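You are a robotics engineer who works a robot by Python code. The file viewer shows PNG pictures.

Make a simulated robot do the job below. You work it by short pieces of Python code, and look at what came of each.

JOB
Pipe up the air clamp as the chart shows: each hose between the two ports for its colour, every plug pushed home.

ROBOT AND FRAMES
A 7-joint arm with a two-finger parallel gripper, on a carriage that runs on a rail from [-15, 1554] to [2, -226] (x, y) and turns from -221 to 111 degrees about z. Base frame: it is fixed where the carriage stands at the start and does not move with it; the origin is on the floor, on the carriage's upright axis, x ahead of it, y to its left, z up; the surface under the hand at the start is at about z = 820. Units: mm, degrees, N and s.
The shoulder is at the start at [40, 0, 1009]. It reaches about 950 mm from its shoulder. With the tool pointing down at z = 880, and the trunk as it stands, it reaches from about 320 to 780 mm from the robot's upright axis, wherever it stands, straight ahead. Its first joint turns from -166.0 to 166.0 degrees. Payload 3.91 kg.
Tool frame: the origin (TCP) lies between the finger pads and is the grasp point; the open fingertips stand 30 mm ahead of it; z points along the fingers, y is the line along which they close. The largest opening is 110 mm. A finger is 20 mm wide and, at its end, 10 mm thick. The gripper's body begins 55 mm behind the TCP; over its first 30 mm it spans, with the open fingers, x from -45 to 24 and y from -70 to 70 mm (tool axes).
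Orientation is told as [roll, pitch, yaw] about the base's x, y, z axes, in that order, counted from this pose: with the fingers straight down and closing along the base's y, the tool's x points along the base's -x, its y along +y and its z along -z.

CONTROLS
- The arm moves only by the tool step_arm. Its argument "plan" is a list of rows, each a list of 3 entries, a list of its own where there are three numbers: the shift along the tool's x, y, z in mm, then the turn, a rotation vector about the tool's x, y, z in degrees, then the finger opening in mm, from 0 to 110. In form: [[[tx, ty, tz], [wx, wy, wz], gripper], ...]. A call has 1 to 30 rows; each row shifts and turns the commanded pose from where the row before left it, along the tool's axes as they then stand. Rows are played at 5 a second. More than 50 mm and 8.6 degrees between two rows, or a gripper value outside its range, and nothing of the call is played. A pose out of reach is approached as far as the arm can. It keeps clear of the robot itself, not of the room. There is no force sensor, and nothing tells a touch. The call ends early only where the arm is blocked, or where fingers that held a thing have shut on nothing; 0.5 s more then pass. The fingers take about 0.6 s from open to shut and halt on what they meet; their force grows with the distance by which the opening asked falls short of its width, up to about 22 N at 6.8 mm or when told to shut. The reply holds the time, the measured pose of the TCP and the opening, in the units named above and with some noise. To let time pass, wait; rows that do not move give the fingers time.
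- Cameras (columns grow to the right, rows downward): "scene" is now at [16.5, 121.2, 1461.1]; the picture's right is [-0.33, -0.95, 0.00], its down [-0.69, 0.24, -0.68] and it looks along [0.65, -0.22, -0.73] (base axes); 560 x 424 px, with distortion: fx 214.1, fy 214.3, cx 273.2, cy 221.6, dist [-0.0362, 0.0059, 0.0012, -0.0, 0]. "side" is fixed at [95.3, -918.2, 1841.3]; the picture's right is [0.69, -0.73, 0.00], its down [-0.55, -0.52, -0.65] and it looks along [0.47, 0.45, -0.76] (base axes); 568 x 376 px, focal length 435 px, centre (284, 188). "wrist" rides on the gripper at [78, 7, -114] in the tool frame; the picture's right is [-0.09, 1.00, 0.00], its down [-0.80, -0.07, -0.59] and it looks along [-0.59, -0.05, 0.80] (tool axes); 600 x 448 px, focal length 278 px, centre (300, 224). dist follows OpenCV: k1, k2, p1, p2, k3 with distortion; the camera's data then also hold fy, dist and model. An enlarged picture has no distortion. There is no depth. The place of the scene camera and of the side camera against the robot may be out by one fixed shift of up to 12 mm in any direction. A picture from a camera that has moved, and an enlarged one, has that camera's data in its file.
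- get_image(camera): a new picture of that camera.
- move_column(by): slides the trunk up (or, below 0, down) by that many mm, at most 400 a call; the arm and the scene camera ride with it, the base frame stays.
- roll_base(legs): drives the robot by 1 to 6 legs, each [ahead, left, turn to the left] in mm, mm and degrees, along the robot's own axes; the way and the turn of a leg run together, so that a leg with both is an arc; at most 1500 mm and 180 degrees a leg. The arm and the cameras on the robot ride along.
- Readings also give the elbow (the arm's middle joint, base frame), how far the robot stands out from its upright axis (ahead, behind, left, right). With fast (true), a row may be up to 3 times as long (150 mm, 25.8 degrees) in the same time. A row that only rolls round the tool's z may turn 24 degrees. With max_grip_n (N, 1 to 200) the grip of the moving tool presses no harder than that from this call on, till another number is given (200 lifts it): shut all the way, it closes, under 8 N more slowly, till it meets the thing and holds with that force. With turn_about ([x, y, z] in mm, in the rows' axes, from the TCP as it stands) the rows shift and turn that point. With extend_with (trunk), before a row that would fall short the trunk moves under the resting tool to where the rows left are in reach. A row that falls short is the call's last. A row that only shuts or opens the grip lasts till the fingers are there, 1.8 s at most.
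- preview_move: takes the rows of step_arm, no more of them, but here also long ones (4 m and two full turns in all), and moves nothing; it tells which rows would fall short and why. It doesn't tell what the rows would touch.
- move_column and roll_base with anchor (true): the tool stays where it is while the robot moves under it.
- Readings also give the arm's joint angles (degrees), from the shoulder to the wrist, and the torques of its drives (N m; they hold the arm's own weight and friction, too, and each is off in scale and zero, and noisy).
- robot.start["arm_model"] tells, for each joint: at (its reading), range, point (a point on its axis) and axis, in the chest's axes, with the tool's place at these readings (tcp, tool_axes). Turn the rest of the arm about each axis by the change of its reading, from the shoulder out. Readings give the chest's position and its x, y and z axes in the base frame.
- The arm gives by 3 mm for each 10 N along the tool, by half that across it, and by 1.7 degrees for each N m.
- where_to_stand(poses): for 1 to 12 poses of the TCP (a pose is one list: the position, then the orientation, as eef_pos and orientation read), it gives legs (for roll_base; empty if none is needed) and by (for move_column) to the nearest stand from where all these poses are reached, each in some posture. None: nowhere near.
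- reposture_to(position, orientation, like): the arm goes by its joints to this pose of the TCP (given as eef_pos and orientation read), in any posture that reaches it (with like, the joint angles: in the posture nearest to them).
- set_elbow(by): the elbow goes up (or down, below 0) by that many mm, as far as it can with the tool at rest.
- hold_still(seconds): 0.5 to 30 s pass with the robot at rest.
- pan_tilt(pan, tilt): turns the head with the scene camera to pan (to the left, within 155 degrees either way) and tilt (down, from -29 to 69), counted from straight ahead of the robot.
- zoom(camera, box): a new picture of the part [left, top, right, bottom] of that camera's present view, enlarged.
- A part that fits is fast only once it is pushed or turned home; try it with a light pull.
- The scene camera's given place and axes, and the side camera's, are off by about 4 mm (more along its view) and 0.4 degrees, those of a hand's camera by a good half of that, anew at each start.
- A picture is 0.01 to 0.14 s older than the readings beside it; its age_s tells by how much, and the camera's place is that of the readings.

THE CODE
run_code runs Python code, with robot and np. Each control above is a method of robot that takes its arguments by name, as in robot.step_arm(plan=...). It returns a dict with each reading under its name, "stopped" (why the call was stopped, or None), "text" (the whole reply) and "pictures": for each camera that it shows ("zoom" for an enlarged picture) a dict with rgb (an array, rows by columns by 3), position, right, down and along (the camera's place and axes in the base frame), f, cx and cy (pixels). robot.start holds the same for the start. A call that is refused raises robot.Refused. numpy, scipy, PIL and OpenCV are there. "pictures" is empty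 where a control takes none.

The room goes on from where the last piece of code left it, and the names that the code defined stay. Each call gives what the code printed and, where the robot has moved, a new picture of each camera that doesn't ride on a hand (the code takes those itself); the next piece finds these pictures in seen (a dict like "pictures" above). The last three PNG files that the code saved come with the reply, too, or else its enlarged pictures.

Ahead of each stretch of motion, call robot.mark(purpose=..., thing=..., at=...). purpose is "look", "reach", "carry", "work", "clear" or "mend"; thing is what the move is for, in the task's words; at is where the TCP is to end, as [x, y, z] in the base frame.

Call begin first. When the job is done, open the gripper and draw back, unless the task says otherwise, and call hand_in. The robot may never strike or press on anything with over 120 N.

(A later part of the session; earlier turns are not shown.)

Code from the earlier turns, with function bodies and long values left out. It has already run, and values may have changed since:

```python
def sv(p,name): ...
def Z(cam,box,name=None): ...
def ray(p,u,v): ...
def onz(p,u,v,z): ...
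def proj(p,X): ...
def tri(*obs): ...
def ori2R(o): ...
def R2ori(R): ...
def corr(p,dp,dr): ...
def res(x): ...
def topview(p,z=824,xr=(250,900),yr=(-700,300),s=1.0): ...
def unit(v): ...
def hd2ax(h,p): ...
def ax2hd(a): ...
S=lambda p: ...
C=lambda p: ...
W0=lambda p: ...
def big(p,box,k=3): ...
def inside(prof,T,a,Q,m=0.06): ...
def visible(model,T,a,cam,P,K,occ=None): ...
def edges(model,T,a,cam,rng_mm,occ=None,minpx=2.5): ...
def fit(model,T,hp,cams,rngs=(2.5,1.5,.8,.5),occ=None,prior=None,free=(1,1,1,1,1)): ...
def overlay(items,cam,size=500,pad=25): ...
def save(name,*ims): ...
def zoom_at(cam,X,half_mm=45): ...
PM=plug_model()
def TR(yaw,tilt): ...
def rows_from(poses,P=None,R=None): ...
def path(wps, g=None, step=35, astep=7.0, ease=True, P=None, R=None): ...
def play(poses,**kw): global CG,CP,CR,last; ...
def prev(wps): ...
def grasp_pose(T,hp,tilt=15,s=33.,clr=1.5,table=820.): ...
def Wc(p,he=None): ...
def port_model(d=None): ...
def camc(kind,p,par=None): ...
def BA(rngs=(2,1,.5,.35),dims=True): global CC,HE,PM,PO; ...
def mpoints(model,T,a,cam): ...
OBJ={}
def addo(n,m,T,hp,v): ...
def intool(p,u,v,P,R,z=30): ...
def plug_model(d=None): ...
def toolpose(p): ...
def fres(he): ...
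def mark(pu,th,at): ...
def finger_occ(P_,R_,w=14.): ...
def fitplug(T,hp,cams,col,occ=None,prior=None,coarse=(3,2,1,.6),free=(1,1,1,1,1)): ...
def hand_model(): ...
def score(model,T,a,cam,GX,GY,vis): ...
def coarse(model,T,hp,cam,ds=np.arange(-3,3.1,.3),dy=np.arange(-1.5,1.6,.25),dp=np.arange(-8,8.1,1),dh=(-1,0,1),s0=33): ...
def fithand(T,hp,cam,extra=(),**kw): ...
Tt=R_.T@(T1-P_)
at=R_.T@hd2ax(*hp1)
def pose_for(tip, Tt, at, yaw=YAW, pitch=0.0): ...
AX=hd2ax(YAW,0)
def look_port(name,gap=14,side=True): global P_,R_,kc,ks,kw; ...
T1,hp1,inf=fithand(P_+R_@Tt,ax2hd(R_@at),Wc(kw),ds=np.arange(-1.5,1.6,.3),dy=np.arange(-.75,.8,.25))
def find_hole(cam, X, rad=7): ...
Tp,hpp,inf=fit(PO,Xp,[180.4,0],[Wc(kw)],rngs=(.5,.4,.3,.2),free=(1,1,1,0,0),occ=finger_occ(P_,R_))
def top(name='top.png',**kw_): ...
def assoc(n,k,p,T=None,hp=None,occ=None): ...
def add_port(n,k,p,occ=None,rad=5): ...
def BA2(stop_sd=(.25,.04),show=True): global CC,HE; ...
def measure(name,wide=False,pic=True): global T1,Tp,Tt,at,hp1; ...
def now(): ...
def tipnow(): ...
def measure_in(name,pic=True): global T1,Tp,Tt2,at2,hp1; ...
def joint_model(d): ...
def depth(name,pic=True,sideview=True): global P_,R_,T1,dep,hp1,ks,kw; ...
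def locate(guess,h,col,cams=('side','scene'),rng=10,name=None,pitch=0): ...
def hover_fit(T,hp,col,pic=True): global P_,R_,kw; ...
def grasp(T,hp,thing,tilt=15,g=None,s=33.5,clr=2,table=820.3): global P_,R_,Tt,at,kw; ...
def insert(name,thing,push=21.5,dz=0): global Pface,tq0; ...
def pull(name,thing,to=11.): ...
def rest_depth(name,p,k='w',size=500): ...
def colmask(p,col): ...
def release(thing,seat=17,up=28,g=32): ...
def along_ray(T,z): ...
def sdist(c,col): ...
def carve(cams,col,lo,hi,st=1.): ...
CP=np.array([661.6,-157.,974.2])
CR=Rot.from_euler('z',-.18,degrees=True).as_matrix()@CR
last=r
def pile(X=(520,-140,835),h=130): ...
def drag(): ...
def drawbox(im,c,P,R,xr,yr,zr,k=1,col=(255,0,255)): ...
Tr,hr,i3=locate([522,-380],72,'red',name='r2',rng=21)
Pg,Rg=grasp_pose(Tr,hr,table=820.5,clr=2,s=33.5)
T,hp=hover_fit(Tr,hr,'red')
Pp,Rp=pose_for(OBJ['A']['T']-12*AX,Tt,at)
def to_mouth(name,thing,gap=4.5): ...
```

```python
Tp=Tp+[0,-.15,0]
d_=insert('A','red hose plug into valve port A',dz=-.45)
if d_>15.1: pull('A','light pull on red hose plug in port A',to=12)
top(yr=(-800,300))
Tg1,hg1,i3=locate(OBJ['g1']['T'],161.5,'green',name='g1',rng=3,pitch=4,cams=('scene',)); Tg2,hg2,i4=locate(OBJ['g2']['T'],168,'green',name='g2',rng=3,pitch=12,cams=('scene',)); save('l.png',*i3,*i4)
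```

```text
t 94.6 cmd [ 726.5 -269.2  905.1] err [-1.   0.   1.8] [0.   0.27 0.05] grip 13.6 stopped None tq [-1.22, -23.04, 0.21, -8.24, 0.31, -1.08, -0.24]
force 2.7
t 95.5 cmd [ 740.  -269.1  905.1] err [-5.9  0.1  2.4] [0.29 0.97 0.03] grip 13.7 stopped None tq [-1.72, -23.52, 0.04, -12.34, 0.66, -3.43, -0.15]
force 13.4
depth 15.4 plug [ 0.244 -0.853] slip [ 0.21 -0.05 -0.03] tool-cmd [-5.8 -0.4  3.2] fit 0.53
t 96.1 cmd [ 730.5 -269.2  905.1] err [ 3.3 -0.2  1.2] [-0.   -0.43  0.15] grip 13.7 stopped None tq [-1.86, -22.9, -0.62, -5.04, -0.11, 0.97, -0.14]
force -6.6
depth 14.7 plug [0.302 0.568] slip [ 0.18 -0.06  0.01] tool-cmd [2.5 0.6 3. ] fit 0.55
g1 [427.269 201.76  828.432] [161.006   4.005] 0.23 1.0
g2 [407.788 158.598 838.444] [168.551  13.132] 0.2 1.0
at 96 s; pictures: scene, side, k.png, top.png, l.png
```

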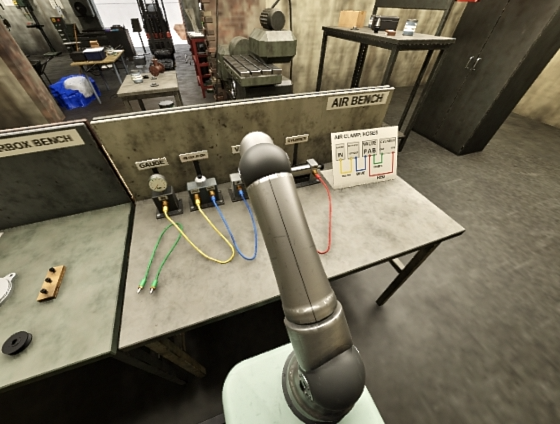

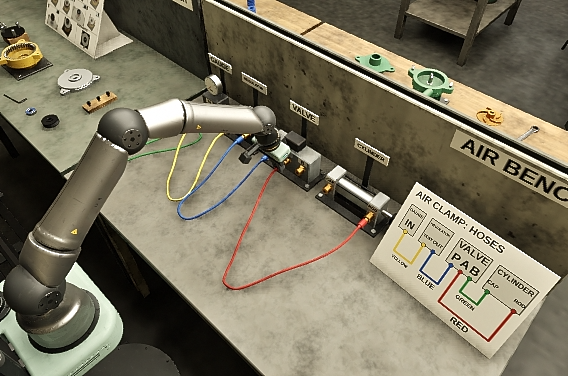

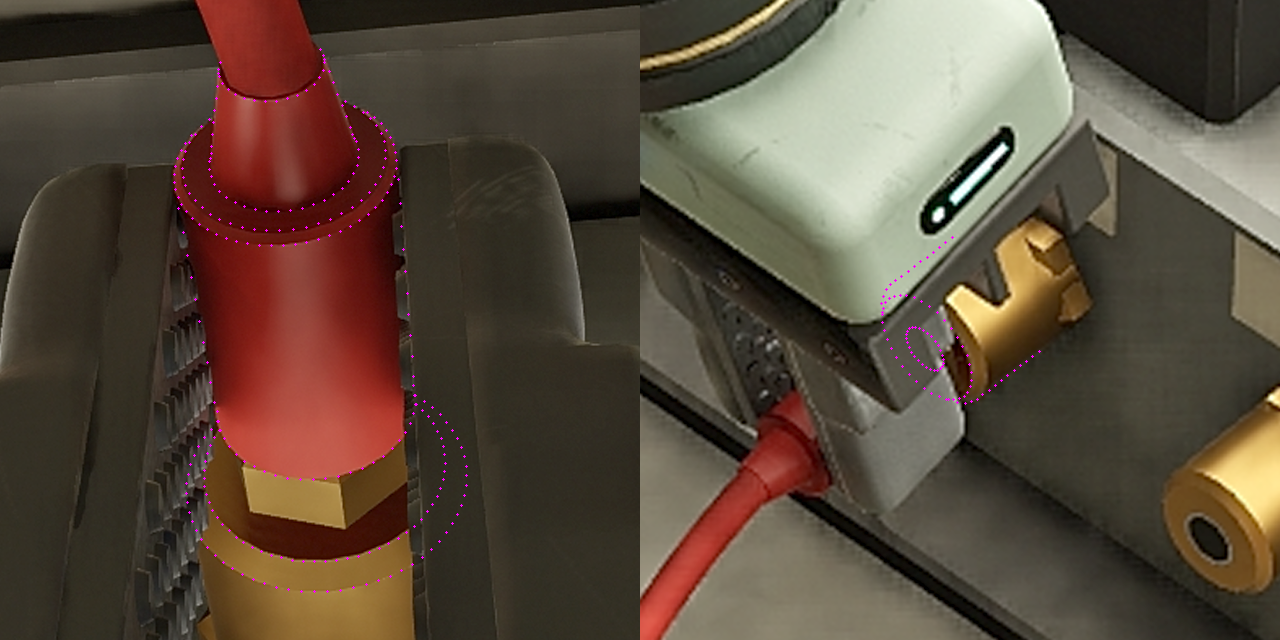

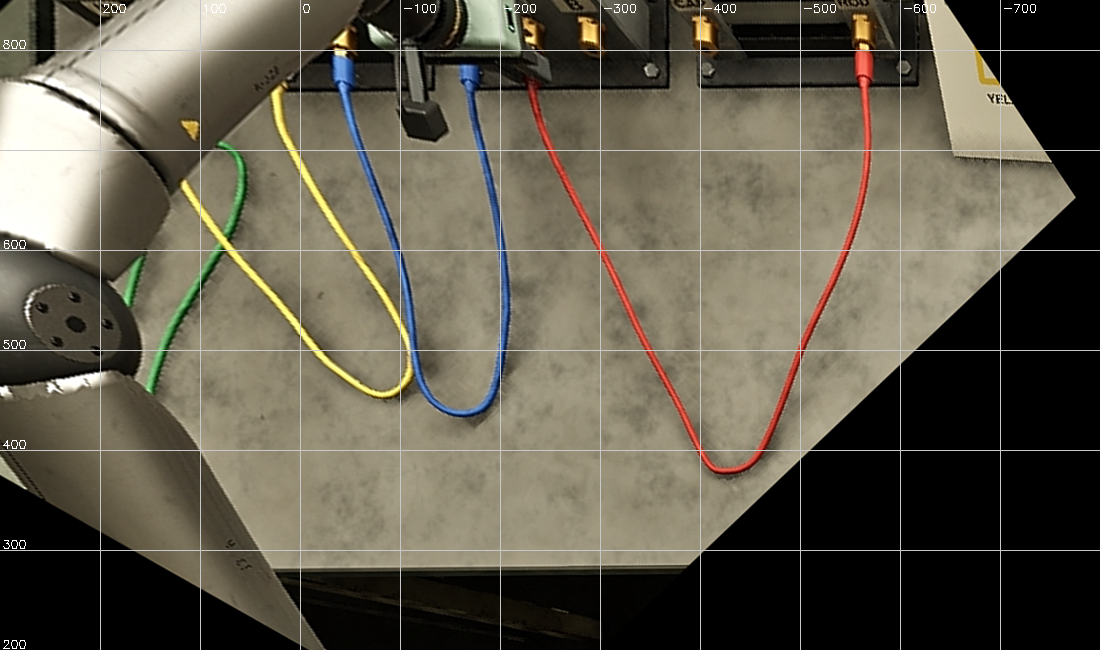

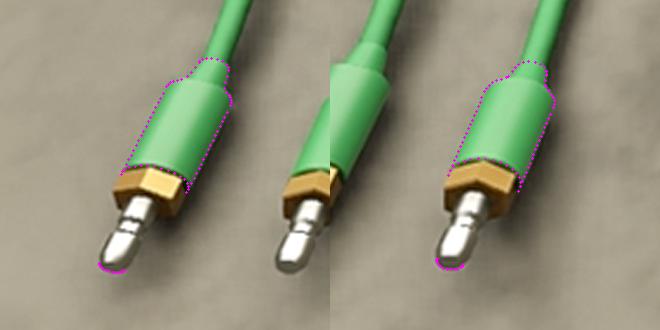

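```python
Tg,hg=OBJ['g1']['T'],OBJ['g1']['hp']
Pg,Rg=grasp_pose(Tg,hg,tilt=17,table=820.5,clr=2,s=33.5)
wps=[([660,-200,955],TR(30,15)),([560,0,960],TR(95,15)),([495,150,930],TR(148,17)),(Pg-50*Rg[:,2],Rg)]
prev(wps+[(Pg,Rg),([350,225,900],TR(161,17)),([380,150,1150],TR(140,17)),([520,-200,1150],TR(60,15)),([640,-340,1100],TR(10,13))])
release('red hose plug in valve port A',seat=19)
mark('reach','green hose plug',Pg)
play(path(wps,step=40,astep=8.2,g=28))
T,hp=hover_fit(Tg,hg,'green'); print(last['joint angles'])
```

```text
every row is in reach
t 97.5 cmd [ 729.9 -269.1  932.1] err [1.  0.1 0.9] [ 0.29  0.07 -0.06] grip 31.7 stopped None tq [-1.48, -23.41, -0.41, -7.89, 0.09, -0.31, -0.24]
t 102.2 cmd [477.5 182.6 901.9] err [1.3 0.9 0.1] [ 0.09 -0.03  0.2 ] grip 28.8 stopped None tq [-1.68, -22.48, 4.6, -7.57, 0.18, 0.1, -0.14]
plug [425.163 200.444 832.785] [161.539   4.227] moved [0.453 0.231 0.915] 0.27 4.79 tool-cmd [-0.767  1.454  0.738]
[-24.1, 48.0, 24.7, 74.6, -3.5, 68.7, -117.8]
at 102 s; pictures: scene, side, k.png
```

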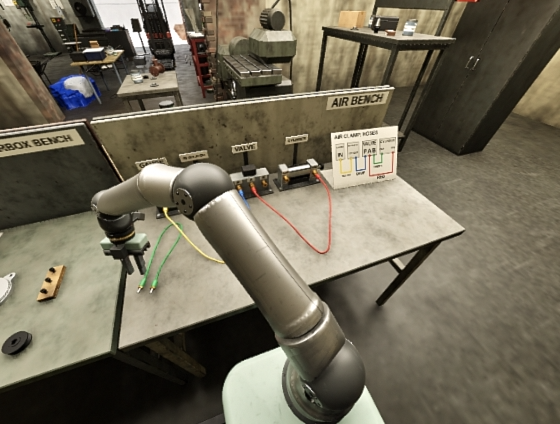

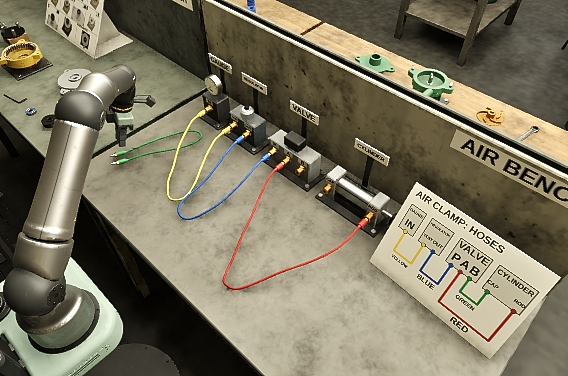

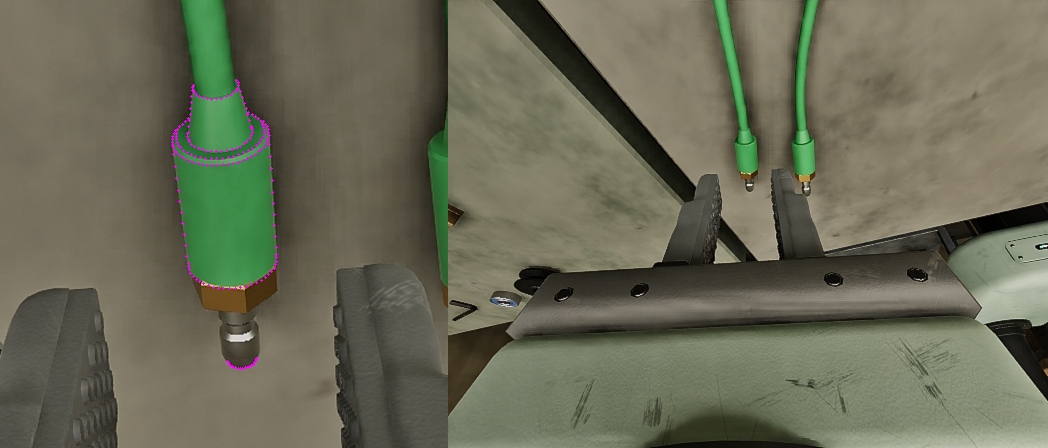

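```python
grasp(T,hp,'green hose plug',tilt=17)
Pp,Rp=pose_for(OBJ['CAP']['T']-12*AX,Tt,at); print(Pp,R2ori(Rp))
mark('carry','green hose plug to cylinder port CAP',Pp)
P0=CP.copy()
play(path([(P0+[-25,11,12],CR),(P0+[-80,42,35],CR),(P0+[-85,42,120],TR(158,17)),(P0+[-60,0,260],TR(148,17))],step=30))
print(last['joint angles'])
def hang(X,h=200):
    t1=zoom_at('side',np.array(X,float),h); t2=zoom_at('scene',np.array(X,float),h); sv(t1,'t1.png'); sv(t2,'t2.png'); return S(t1),C(t2)
t1,t2=hang([480,130,960])
```

```text
t 103.9 cmd [464.4 186.5 853.9] err [0.3 1.  0.9] [ 0.09 -0.03  0.13] grip 13.8 stopped None tq [-2.04, -22.57, 5.32, -7.13, 0.33, 0.03, -0.23]
in tool [-31.09    0.187  33.28 ] [-0.976 -0.005  0.218] [161.314   4.313] 0.26 4.54
[ 711.255 -434.195  906.697] [ -0.    -12.616   0.668]
t 107.0 cmd [ 404.4  186.5 1113.9] err [2.  0.8 2.1] [-0.14  0.32  0.19] grip 13.8 stopped None tq [-2.14, -18.08, 4.22, -8.23, 0.24, -0.02, -0.24]
[-25.7, 28.2, 26.5, 73.0, 4.8, 84.3, -99.2]
at 107 s; pictures: scene, side, g.png, t1.png, t2.png
```

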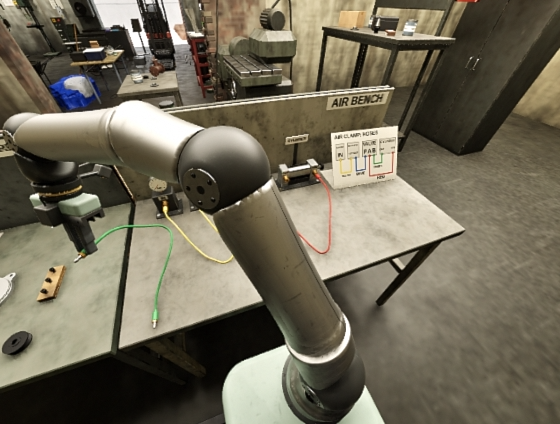

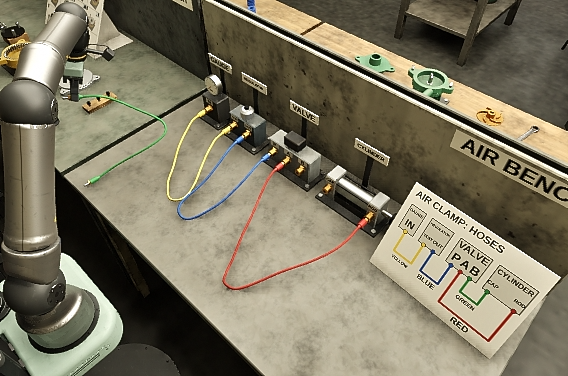

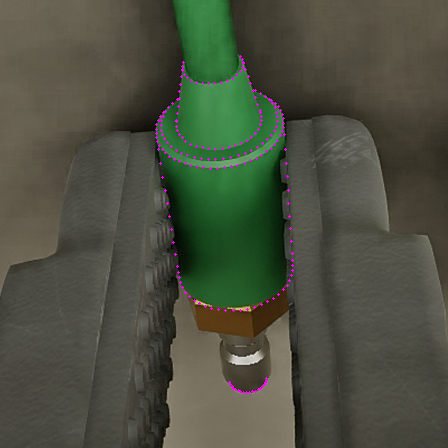

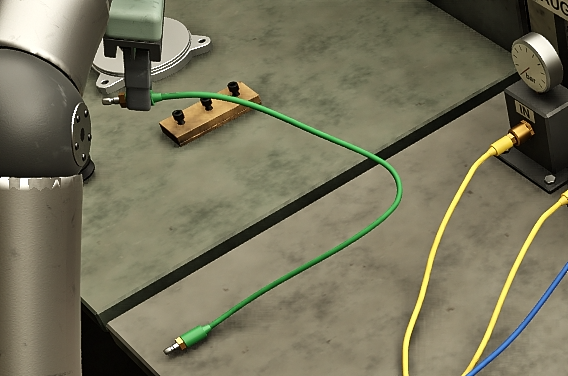

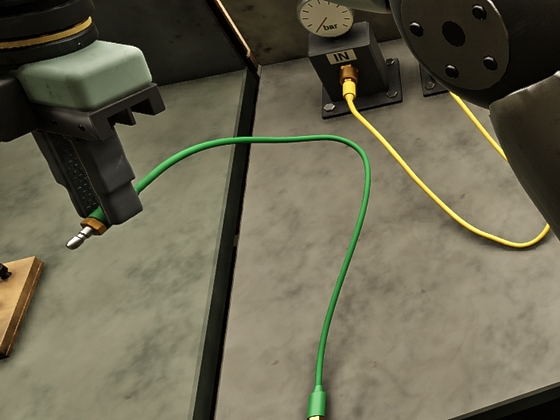

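```python
wps=[([410,50,1125],TR(112,15)),([400,-200,1125],TR(95,13)),([410,-430,1120],TR(80,13))]
prev(wps)
play(path(wps,step=36))
print(last['joint angles'])
t1,t2=hang([450,-380,930],240)
```

```text
every row is in reach
t 113.1 cmd [ 410. -430. 1120.] err [-0.3 -1.   1.4] [ 0.18 -0.13 -0.12] grip 13.8 stopped None tq [-1.69, -12.38, 1.72, -7.95, 0.12, -0.1, -0.2]
[20.0, 7.0, -16.4, 99.1, 14.0, 80.4, -119.6]
at 113 s; pictures: scene, side, t1.png, t2.png
```

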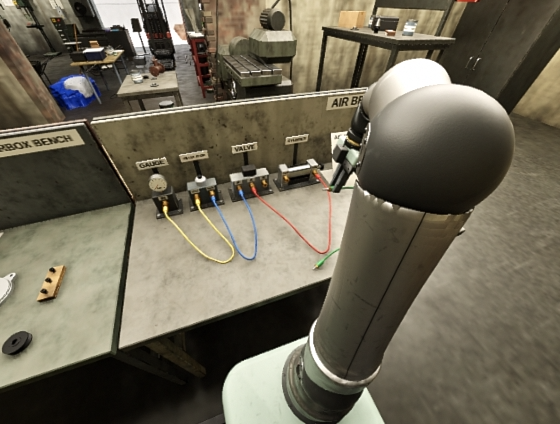

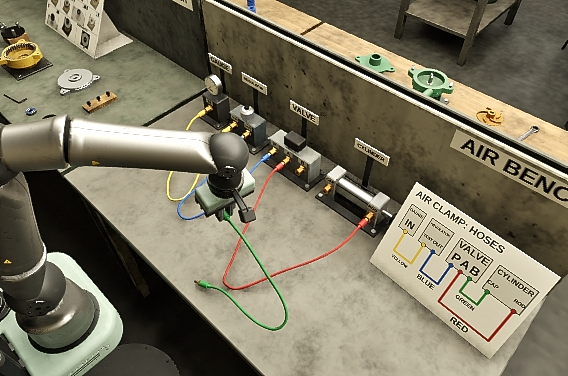

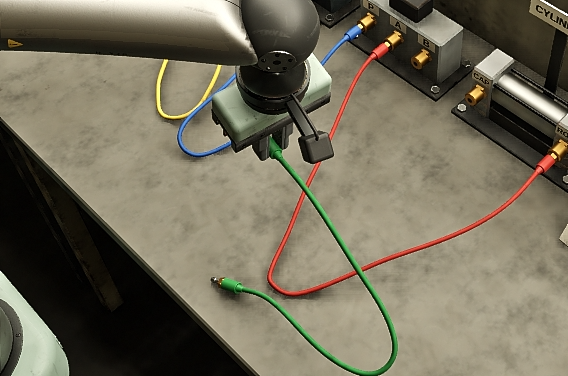

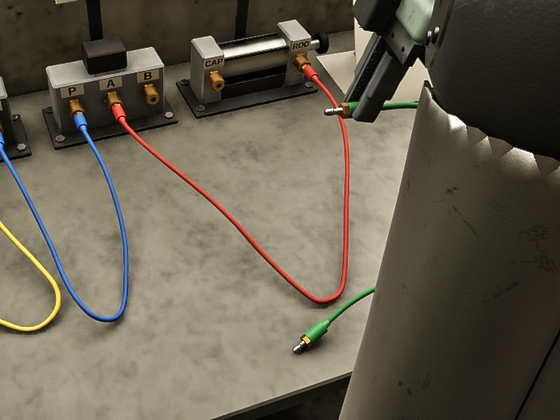

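```python
wps=[([540,-440,1125],TR(48,13)),([650,-436,1060],TR(15,13))]
play(path(wps,step=32))
t1,t2=hang([540,-400,900],200)
```

```text
t 115.7 cmd [ 650. -436. 1060.] err [1.6 1.2 1.4] [-0.09 -0.03 -0.22] grip 13.8 stopped None tq [-1.69, -20.64, 0.0, -8.05, 0.29, -0.35, -0.23]
at 116 s; pictures: scene, side, t1.png, t2.png
```

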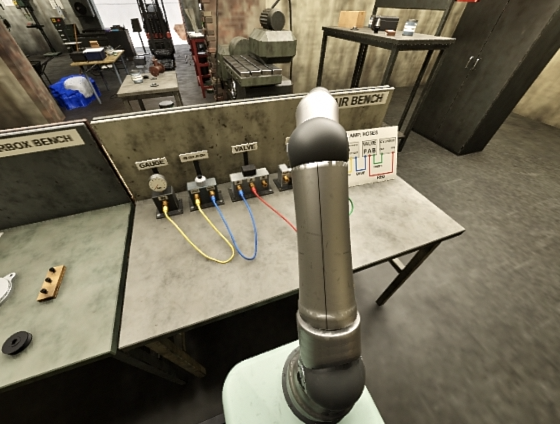

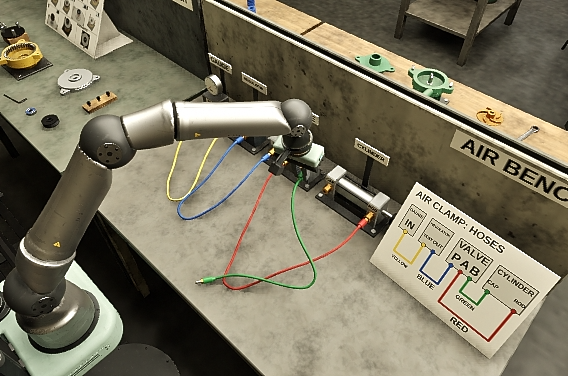

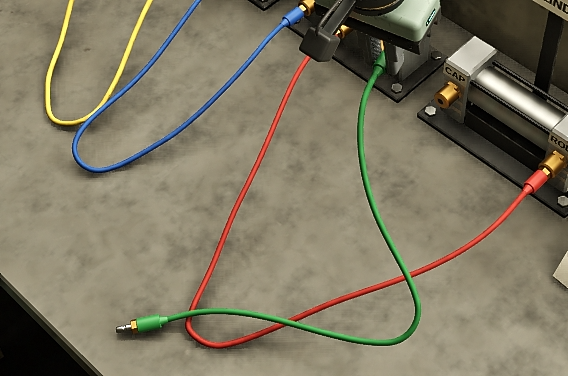

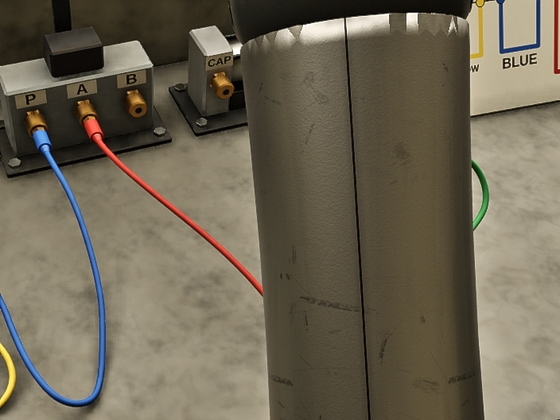

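```python
play(path([([698,-434.5,1010],TR(3,12.7)),([706,-434.2,935],Rp),(Pp,Rp)],step=28))
look_port('CAP',gap=12); measure('CAP',wide=True); top(yr=(-800,300))
```

```text
t 118.4 cmd [ 711.3 -434.2  906.7] err [ 1.  -1.4  1.6] [ 0.2  -0.18  0.18] grip 13.8 stopped None tq [-1.9, -24.71, -1.04, -7.44, 0.22, -0.29, -0.24]
tool-cmd [-0.02  -1.872  2.757] [ 0.065 -0.044  0.167]
tip [ 749.493 -434.931  883.243] [1.277 0.414] 0.26 4.24 in tool [-31.595   0.54   33.962] [-0.977  0.007  0.212]
port [ 761.166 -434.601  881.48 ] wrist only [ 759.615 -434.439  882.719] map [ 760.858 -433.486  881.011] port-tip [11.673  0.33  -1.764]
at 118 s; pictures: scene, side, k.png, top.png
```

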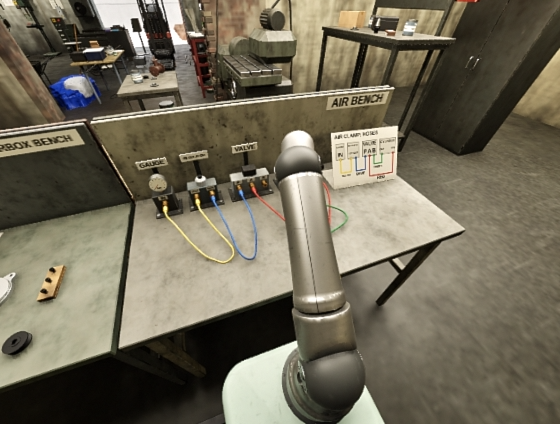

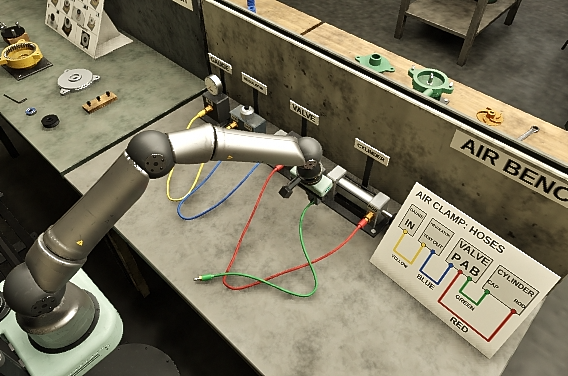

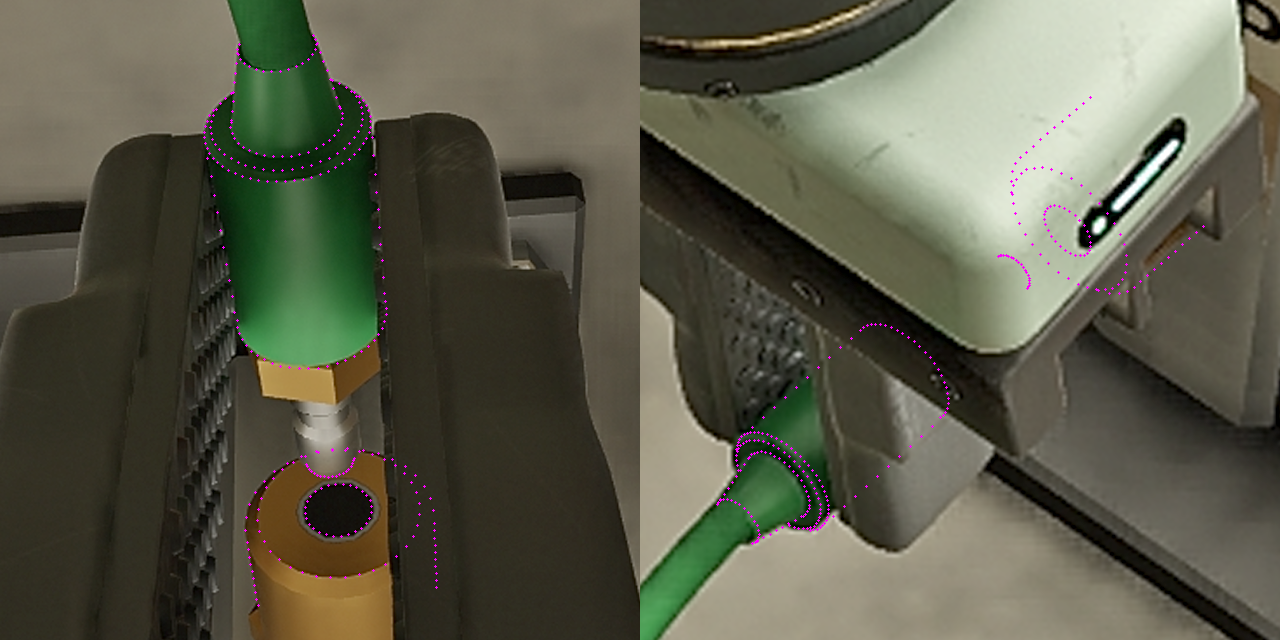

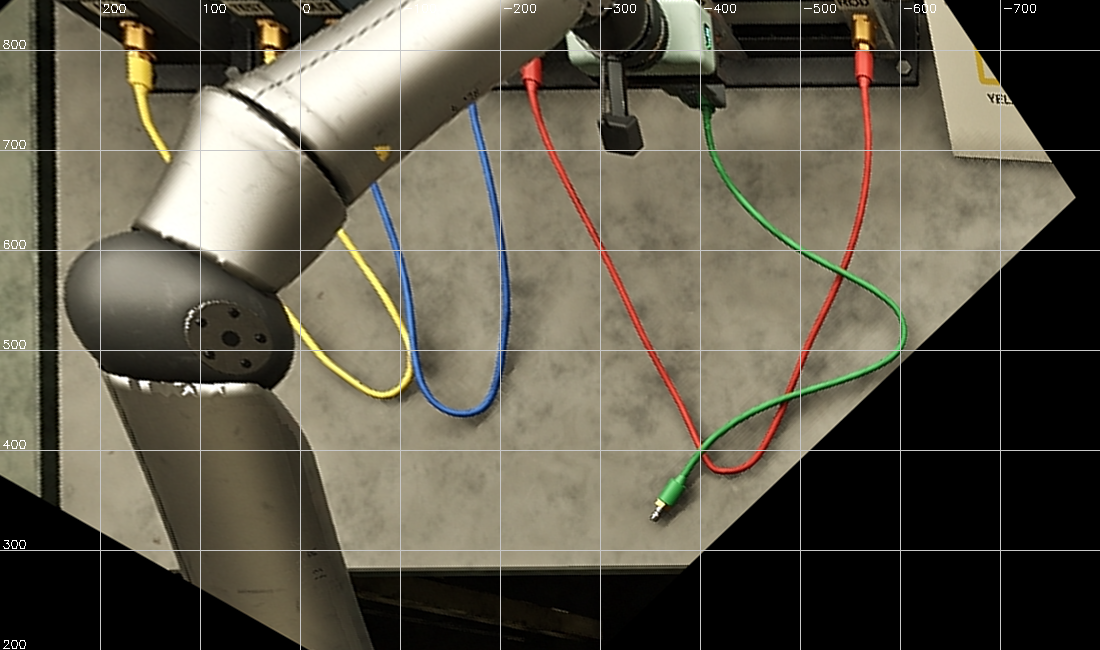

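```python
Tp=Tp+[0,0,.4]
to_mouth('CAP','green hose plug into cylinder port CAP')
d=Tp-T1
if np.hypot(d[1],d[2])<1.6:
    Tp=T1+d*[1,.75,.75]
    d_=insert('CAP','green hose plug into cylinder port CAP',push=22)
    if d_>15.1: pull('CAP','light pull on green hose plug in port CAP',to=12)
    top(yr=(-800,300))
```

```text
t 119.0 cmd [ 718.4 -433.9  905.3] err [0.2 0.2 0.9] [ 0.2  -0.08  0.18] grip 13.8 stopped None tq [-1.58, -25.35, -0.74, -7.63, 0.28, -0.4, -0.26]
tool-cmd [-1.651 -1.591  0.94 ] [ 0.222 -0.065  0.262]
tip [ 754.937 -434.155  880.22 ] [1.424 0.42 ] 0.27 4.33 in tool [-31.525   0.581  33.801] [-0.977  0.008  0.212]
port [ 760.261 -434.275  880.373] wrist only [ 758.502 -434.095  881.788] map [ 760.858 -433.486  881.011] port-tip [ 5.324 -0.12   0.153]
t 120.2 cmd [ 731.8 -433.9  905.4] err [ 0.3 -0.2  1.7] [-0.    0.02 -0.07] grip 13.8 stopped None tq [-3.96, -24.78, 0.4, -8.4, 0.77, -0.79, -0.23]
force 1.8
t 121.1 cmd [ 745.8 -433.8  905.4] err [-6.7 -0.2  1.6] [ 0.19  0.92 -0.03] grip 13.8 stopped None tq [-5.89, -26.54, 2.33, -13.04, 1.81, -3.74, -0.18]
force 15.2
depth 15.6 plug [ 0.697 -1.274] slip [ 0.2  -0.06  0.05] tool-cmd [-5.8 -0.1  1.4] fit 0.47
t 121.8 cmd [ 735.8 -433.9  905.4] err [ 3.7 -0.2  0.9] [-0.09 -0.38  0.01] grip 13.8 stopped None tq [-2.46, -25.45, -0.28, -5.54, 0.06, 1.23, -0.33]
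force -7.4
depth 15.1 plug [0.631 0.116] slip [ 0.15 -0.07  0.11] tool-cmd [ 1.1 -0.8  1.7] fit 0.43
at 122 s; pictures: scene, side, k.png, top.png
```

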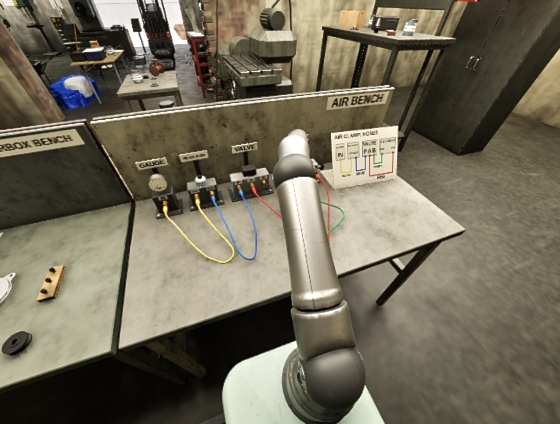

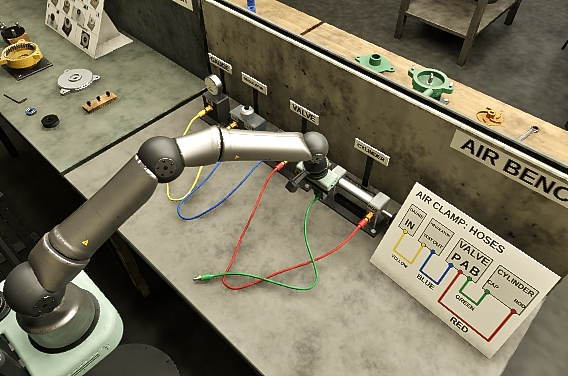

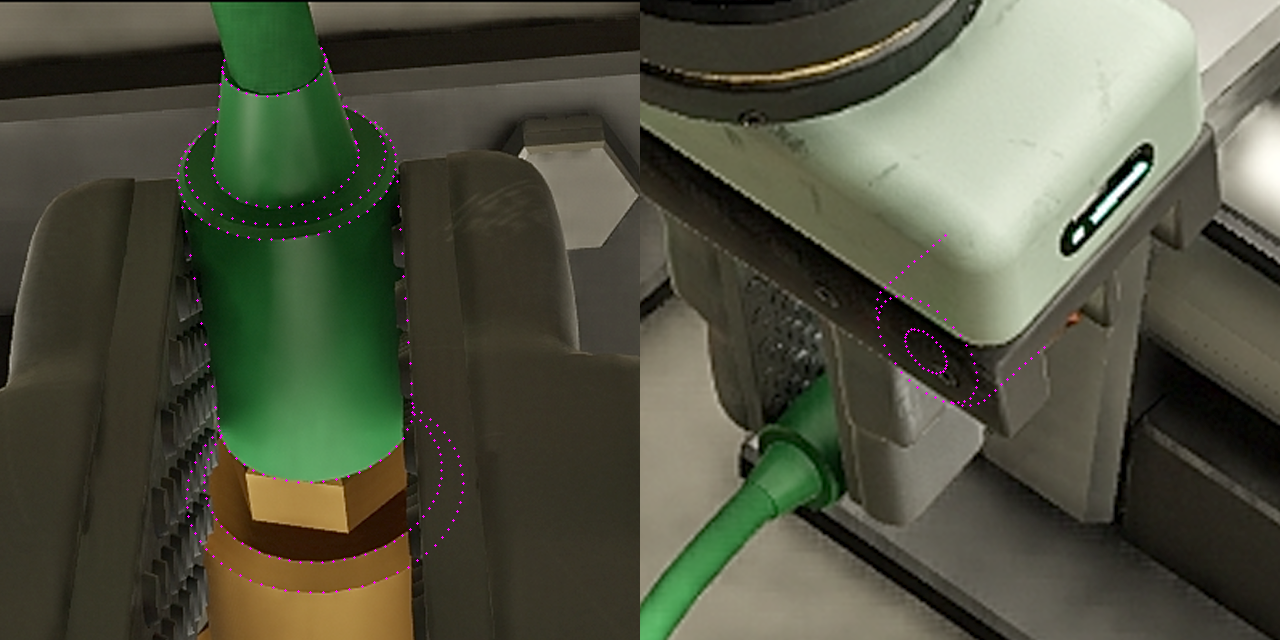

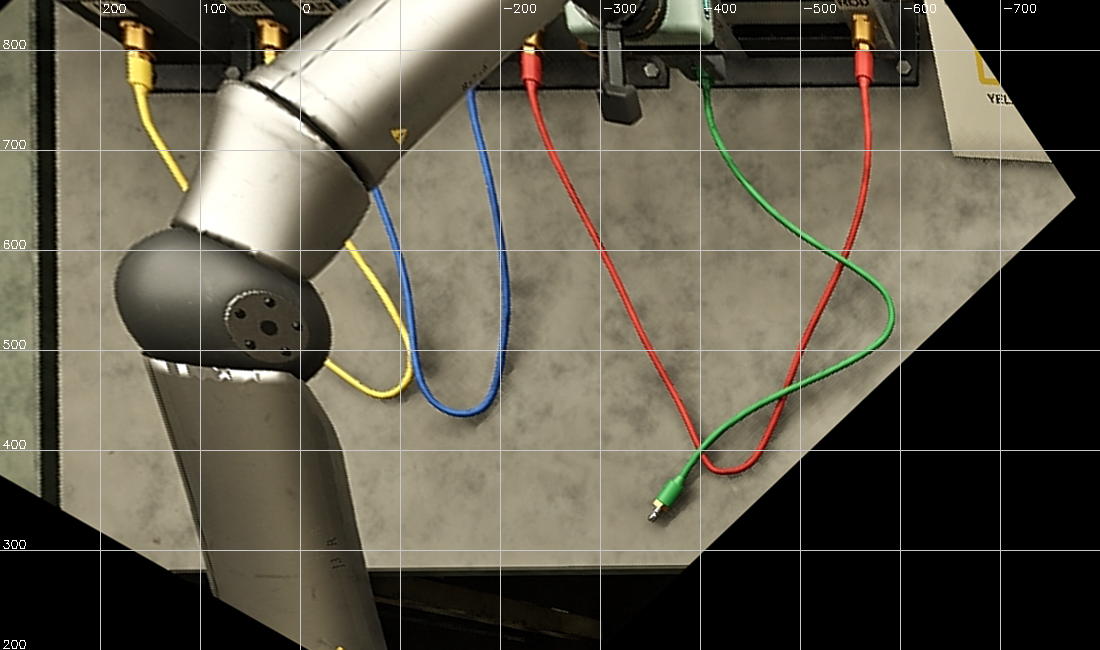

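```python
Tg,hg,i4=locate([328,-352],147,'green',name='g2',rng=12,cams=('side',)); 
p=zoom_at('side',Tg-27*hd2ax(*hg),50)
Tg,hg,inf=fit(PM,Tg,hg,[S(p)],rngs=(1,.6,.4),prior=lambda T_,a_:np.repeat(((T_-30*a_)[2]-829.)*.5,30)); print(Tg,hg)
save('l.png',overlay([(PM,Tg,hg)],S(p),500,60))
for tl in(15,8):
    Pg,Rg=grasp_pose(Tg,hg,tilt=tl,table=820.5,clr=2,s=33.5)
    wps=[([660,-425,955],TR(25,13)),([520,-405,960],TR(85,13)),([410,-390,925],TR(135,tl)),(Pg-50*Rg[:,2],Rg)]
    print(Pg); prev(wps+[(Pg,Rg)])
```

```text
g2 [ 324.488 -352.882  832.785] [138.119 -10.303] 0.25 1.0
[ 327.612 -347.812  821.859] [136.83  -13.771]
[ 356.077 -374.515  854.066]
every row is in reach
[ 353.778 -372.358  853.6  ]
every row is in reach
at 122 s; pictures: scene, side, l.png
```

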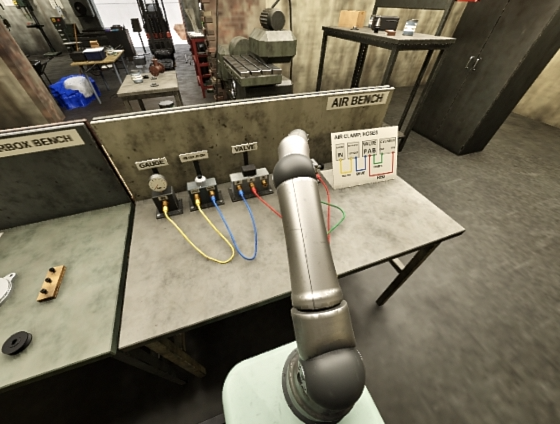

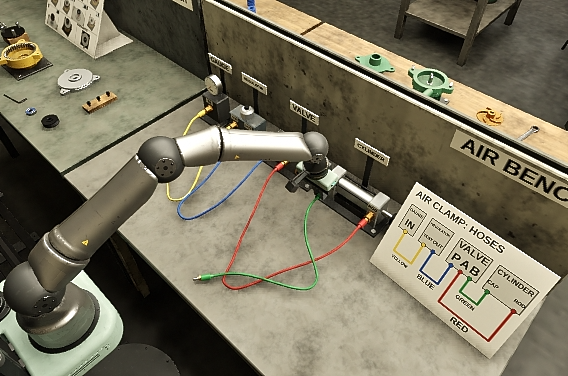

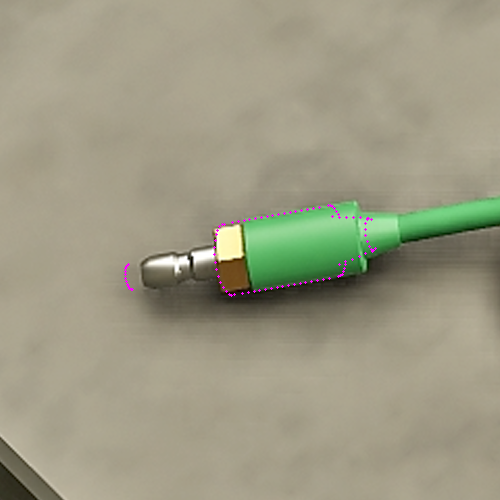

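```python
Tg=np.array([329.5,-350,824.5]); hg=np.array([138,-10.])
Pg,Rg=grasp_pose(Tg,hg,tilt=5,table=820.5,clr=2,s=33.5)
wps=[([660,-425,955],TR(25,12)),([520,-405,960],TR(85,9)),([400,-385,930],TR(128,5)),(Pg-52*Rg[:,2],Rg)]
prev(wps+[(Pg,Rg)])
release('green hose plug in cylinder port CAP',seat=18.5)
mark('reach','second green hose plug',Pg)
play(path(wps,step=40,astep=8.2,g=28)); print(last['joint angles'])
T,hp=hover_fit(Tg,hg,'green')
```

```text
every row is in reach
t 123.3 cmd [ 736.1 -433.9  932.8] err [0.7 2.4 1.9] [-0.    0.02 -0.17] grip 31.7 stopped None tq [-1.53, -25.16, -0.99, -8.17, 0.14, -0.23, -0.16]
t 127.2 cmd [ 358.9 -376.5  905.1] err [-1. -0. -1.] [ 0.23 -0.34  0.07] grip 28.8 stopped None tq [-1.69, -11.83, 1.68, -5.89, 0.01, 0.09, -0.21]
[26.0, 12.4, -0.2, 130.5, 2.4, 41.8, -166.4]
plug [ 329.11  -354.357  828.845] [144.64   -0.891] moved [-0.39  -4.357  4.345] 0.43 4.37 tool-cmd [-1.716  0.622 -0.421]
at 127 s; pictures: scene, side, k.png
```

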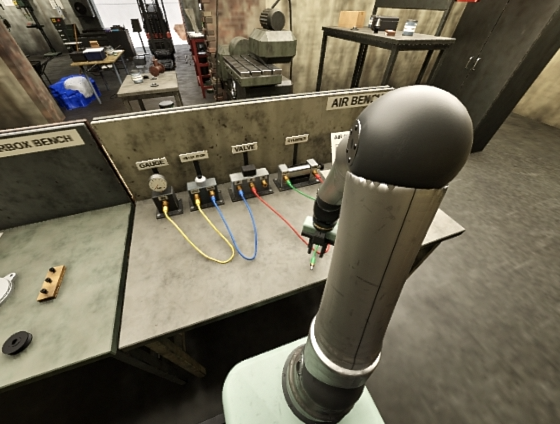

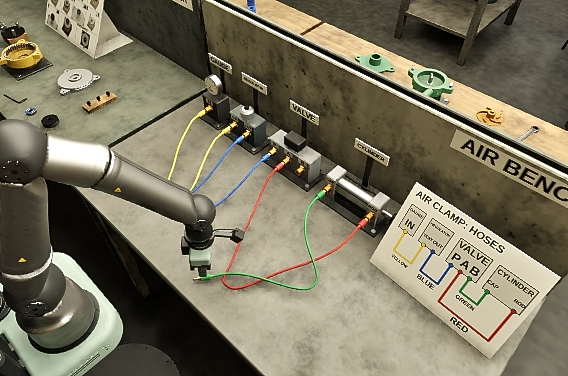

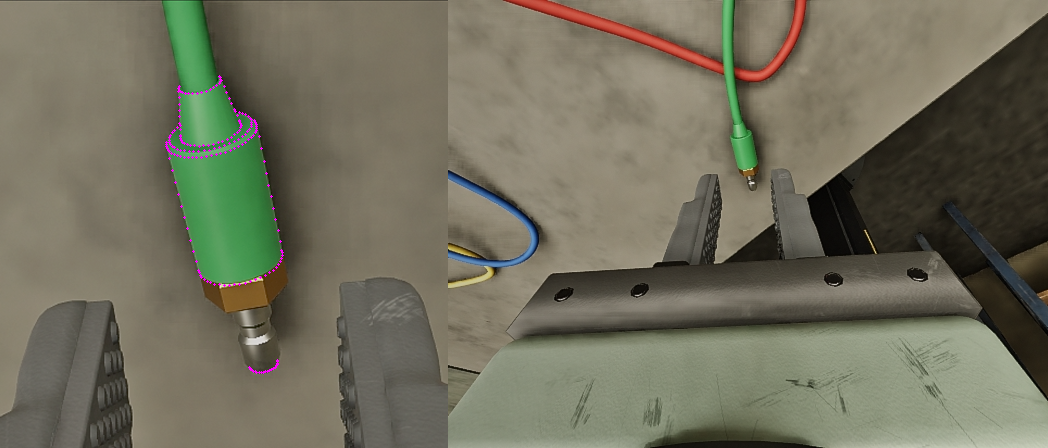

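```python
G_=T-33.5*hd2ax(*hp); hp2=np.array([141,hp[1]]); T2=G_+33.5*hd2ax(*hp2)
Pg,Rg=grasp_pose(T2,hp2,tilt=12,table=820.3,clr=2,s=33.5)
r=robot.preview_move(plan=rows_from([(Pg-22*Rg[:,2],Rg,28),(Pg,Rg,28)])); print(r['text']); assert 'every row' in r['text']
grasp(T2,hp2,'second green hose plug',tilt=12,clr=2.4)
Pp,Rp=pose_for(OBJ['B']['T']-12*AX-[0,0,.8],Tt,at); print(Pp,R2ori(Rp))
mark('carry','green hose plug to valve port B',Pp)
play(path([(CP+[8,0,38],TR(133,12)),([500,-335,925],TR(72,12)),([660,-327,912],TR(12,13)),(Pp,Rp)],step=32,astep=7.5))
look_port('B',gap=12); measure('B'); top(yr=(-800,300))
```

```text
every row is in reach
t 129.0 cmd [ 361.7 -377.4  854.1] err [1.1 0.7 1.6] [-0.  -0.   0.1] grip 13.7 stopped None tq [-1.93, -14.22, 2.19, -4.81, 0.13, 0.07, -0.22]
in tool [-32.362   0.156  33.164] [-0.979 -0.005  0.205] [140.906   0.139] 0.28 4.26
[ 709.494 -327.353  906.03 ] [ -0.    -11.821   0.686]
t 133.7 cmd [ 709.5 -327.4  906. ] err [0.2 0.9 2.2] [ 0.1  -0.18  0.03] grip 13.7 stopped None tq [-1.39, -23.83, -0.53, -7.45, 0.2, -0.3, -0.25]
tool-cmd [-0.495  0.322  1.597] [ 0.22  -0.092  0.118]
tip [ 748.139 -325.872  881.196] [1.207 0.381] 0.27 4.14 in tool [-32.853   0.479  33.946] [-0.98   0.006  0.2  ]
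port [ 759.293 -326.776  880.193] wrist only [ 758.366 -326.669  880.946] map [ 759.958 -326.652  880.999] port-tip [11.154 -0.904 -1.003]
at 134 s; pictures: scene, side, g.png, k.png, top.png
```

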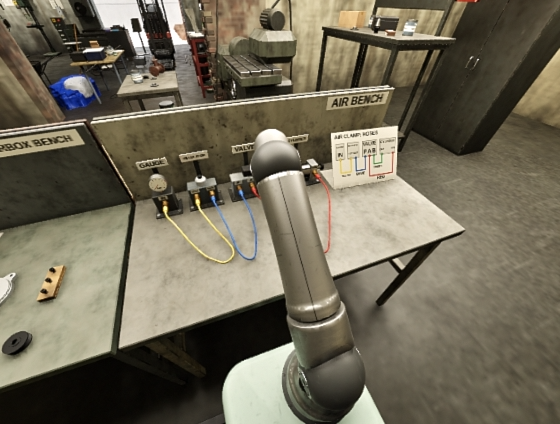

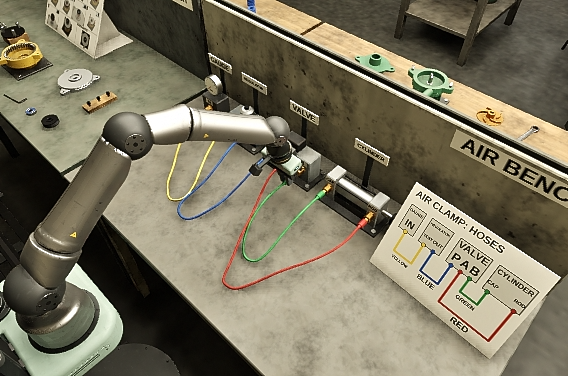

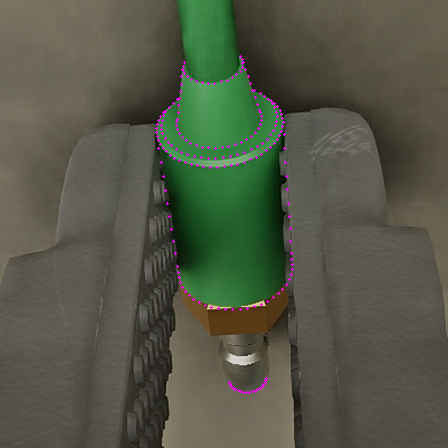

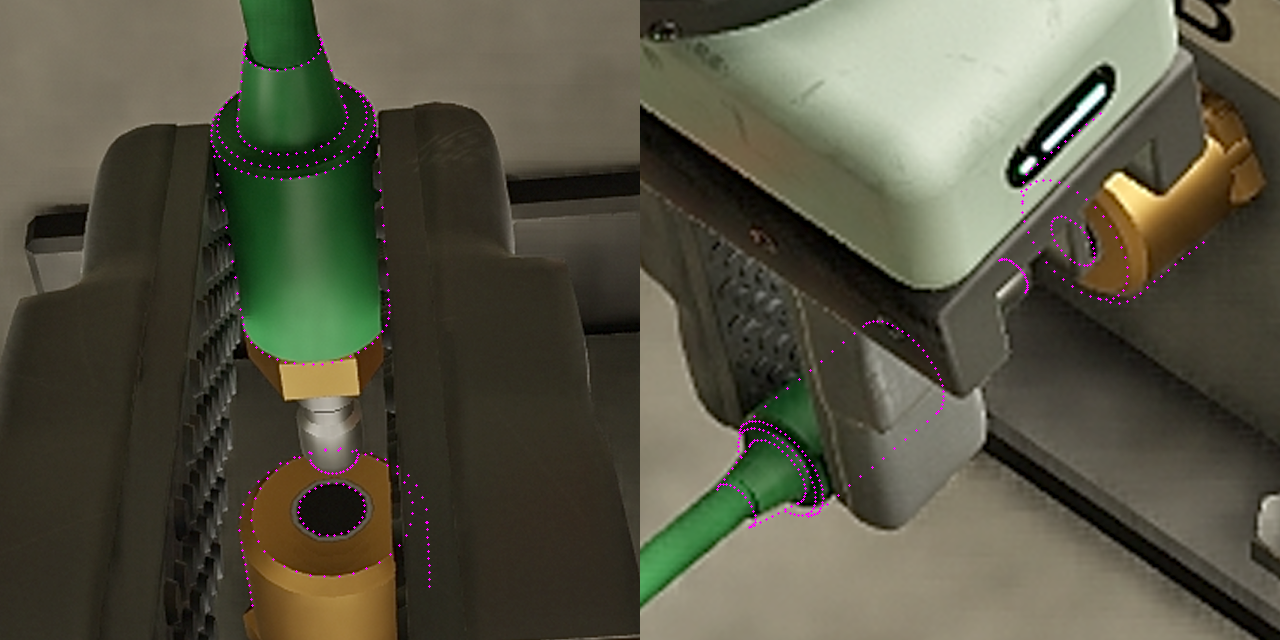

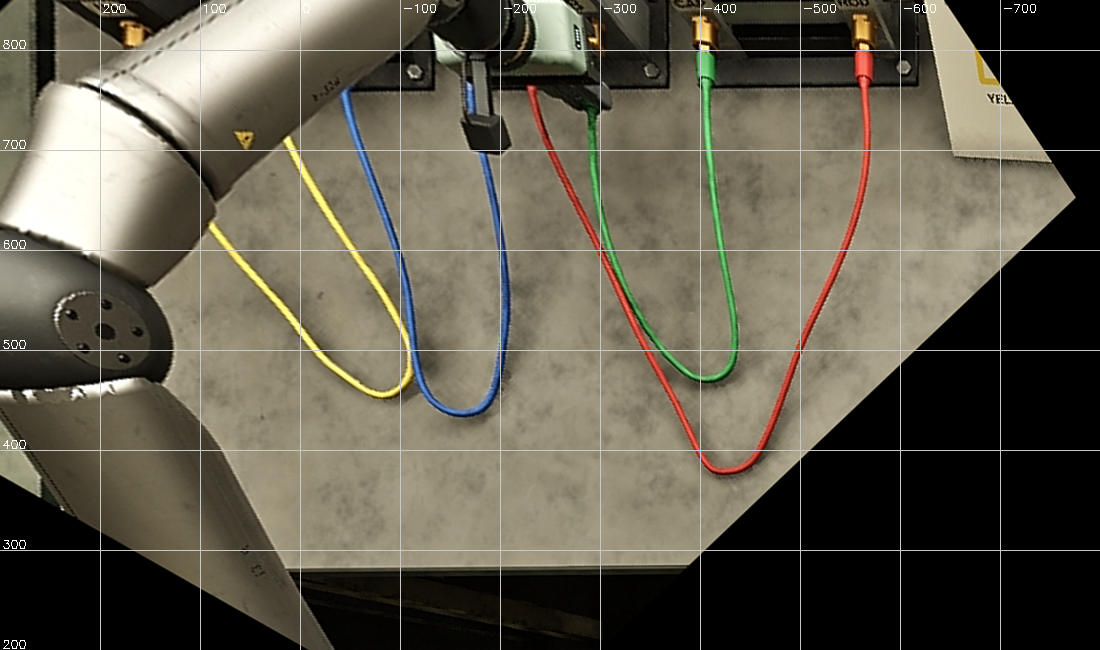

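```python
Tp=Tp+[0,.2,0]
d_=insert('B','green hose plug into valve port B',push=22,dz=.4)
if d_>15.1: pull('B','light pull on green hose plug in port B',to=12)
ims=[rest_depth(n,zoom_at('wrist',OBJ[n]['T']-12*AX,28),size=400) for n in('P','A','CAP','OUT')]
save('rest.png',*ims)
q2=Z('scene',[145,180,235,235],'q2.png')
```

```text
t 135.3 cmd [ 728.6 -328.   905.4] err [-1.1 -0.3  2.7] [0.1  0.12 0.13] grip 13.7 stopped None tq [-1.87, -24.18, -0.07, -8.55, 0.44, -0.91, -0.21]
force 2.8
t 136.1 cmd [ 742.6 -327.9  905.4] err [-5.1  0.6  1.1] [0.28 0.72 0.17] grip 13.7 stopped None tq [-1.74, -24.49, -0.19, -12.51, 0.68, -3.37, -0.14]
force 14.0
depth 15.6 plug [ 1.089 -1.111] slip [ 0.23 -0.01 -0.09] tool-cmd [-6.4  0.7  2.1] fit 0.45
t 136.9 cmd [ 732.6 -328.   905.4] err [4.2 0.6 0.6] [ 0.01 -0.78  0.21] grip 13.7 stopped None tq [-0.31, -24.23, -1.9, -4.39, -0.68, 1.5, -0.18]
force -8.2
depth 14.8 plug [1.112 0.362] slip [ 0.22 -0.03 -0.07] tool-cmd [1.9 0.7 1.3] fit 0.46
P rest depth 15.1 [0.737 0.709] 0.48
A rest depth 15.8 [0.939 1.047] 0.51
CAP rest depth 15.2 [-0.303 -0.41 ] 0.54
OUT rest depth 14.7 [0.4 2. ] 0.0
at 137 s; pictures: scene, side, k.png, rest.png, q2.png
```

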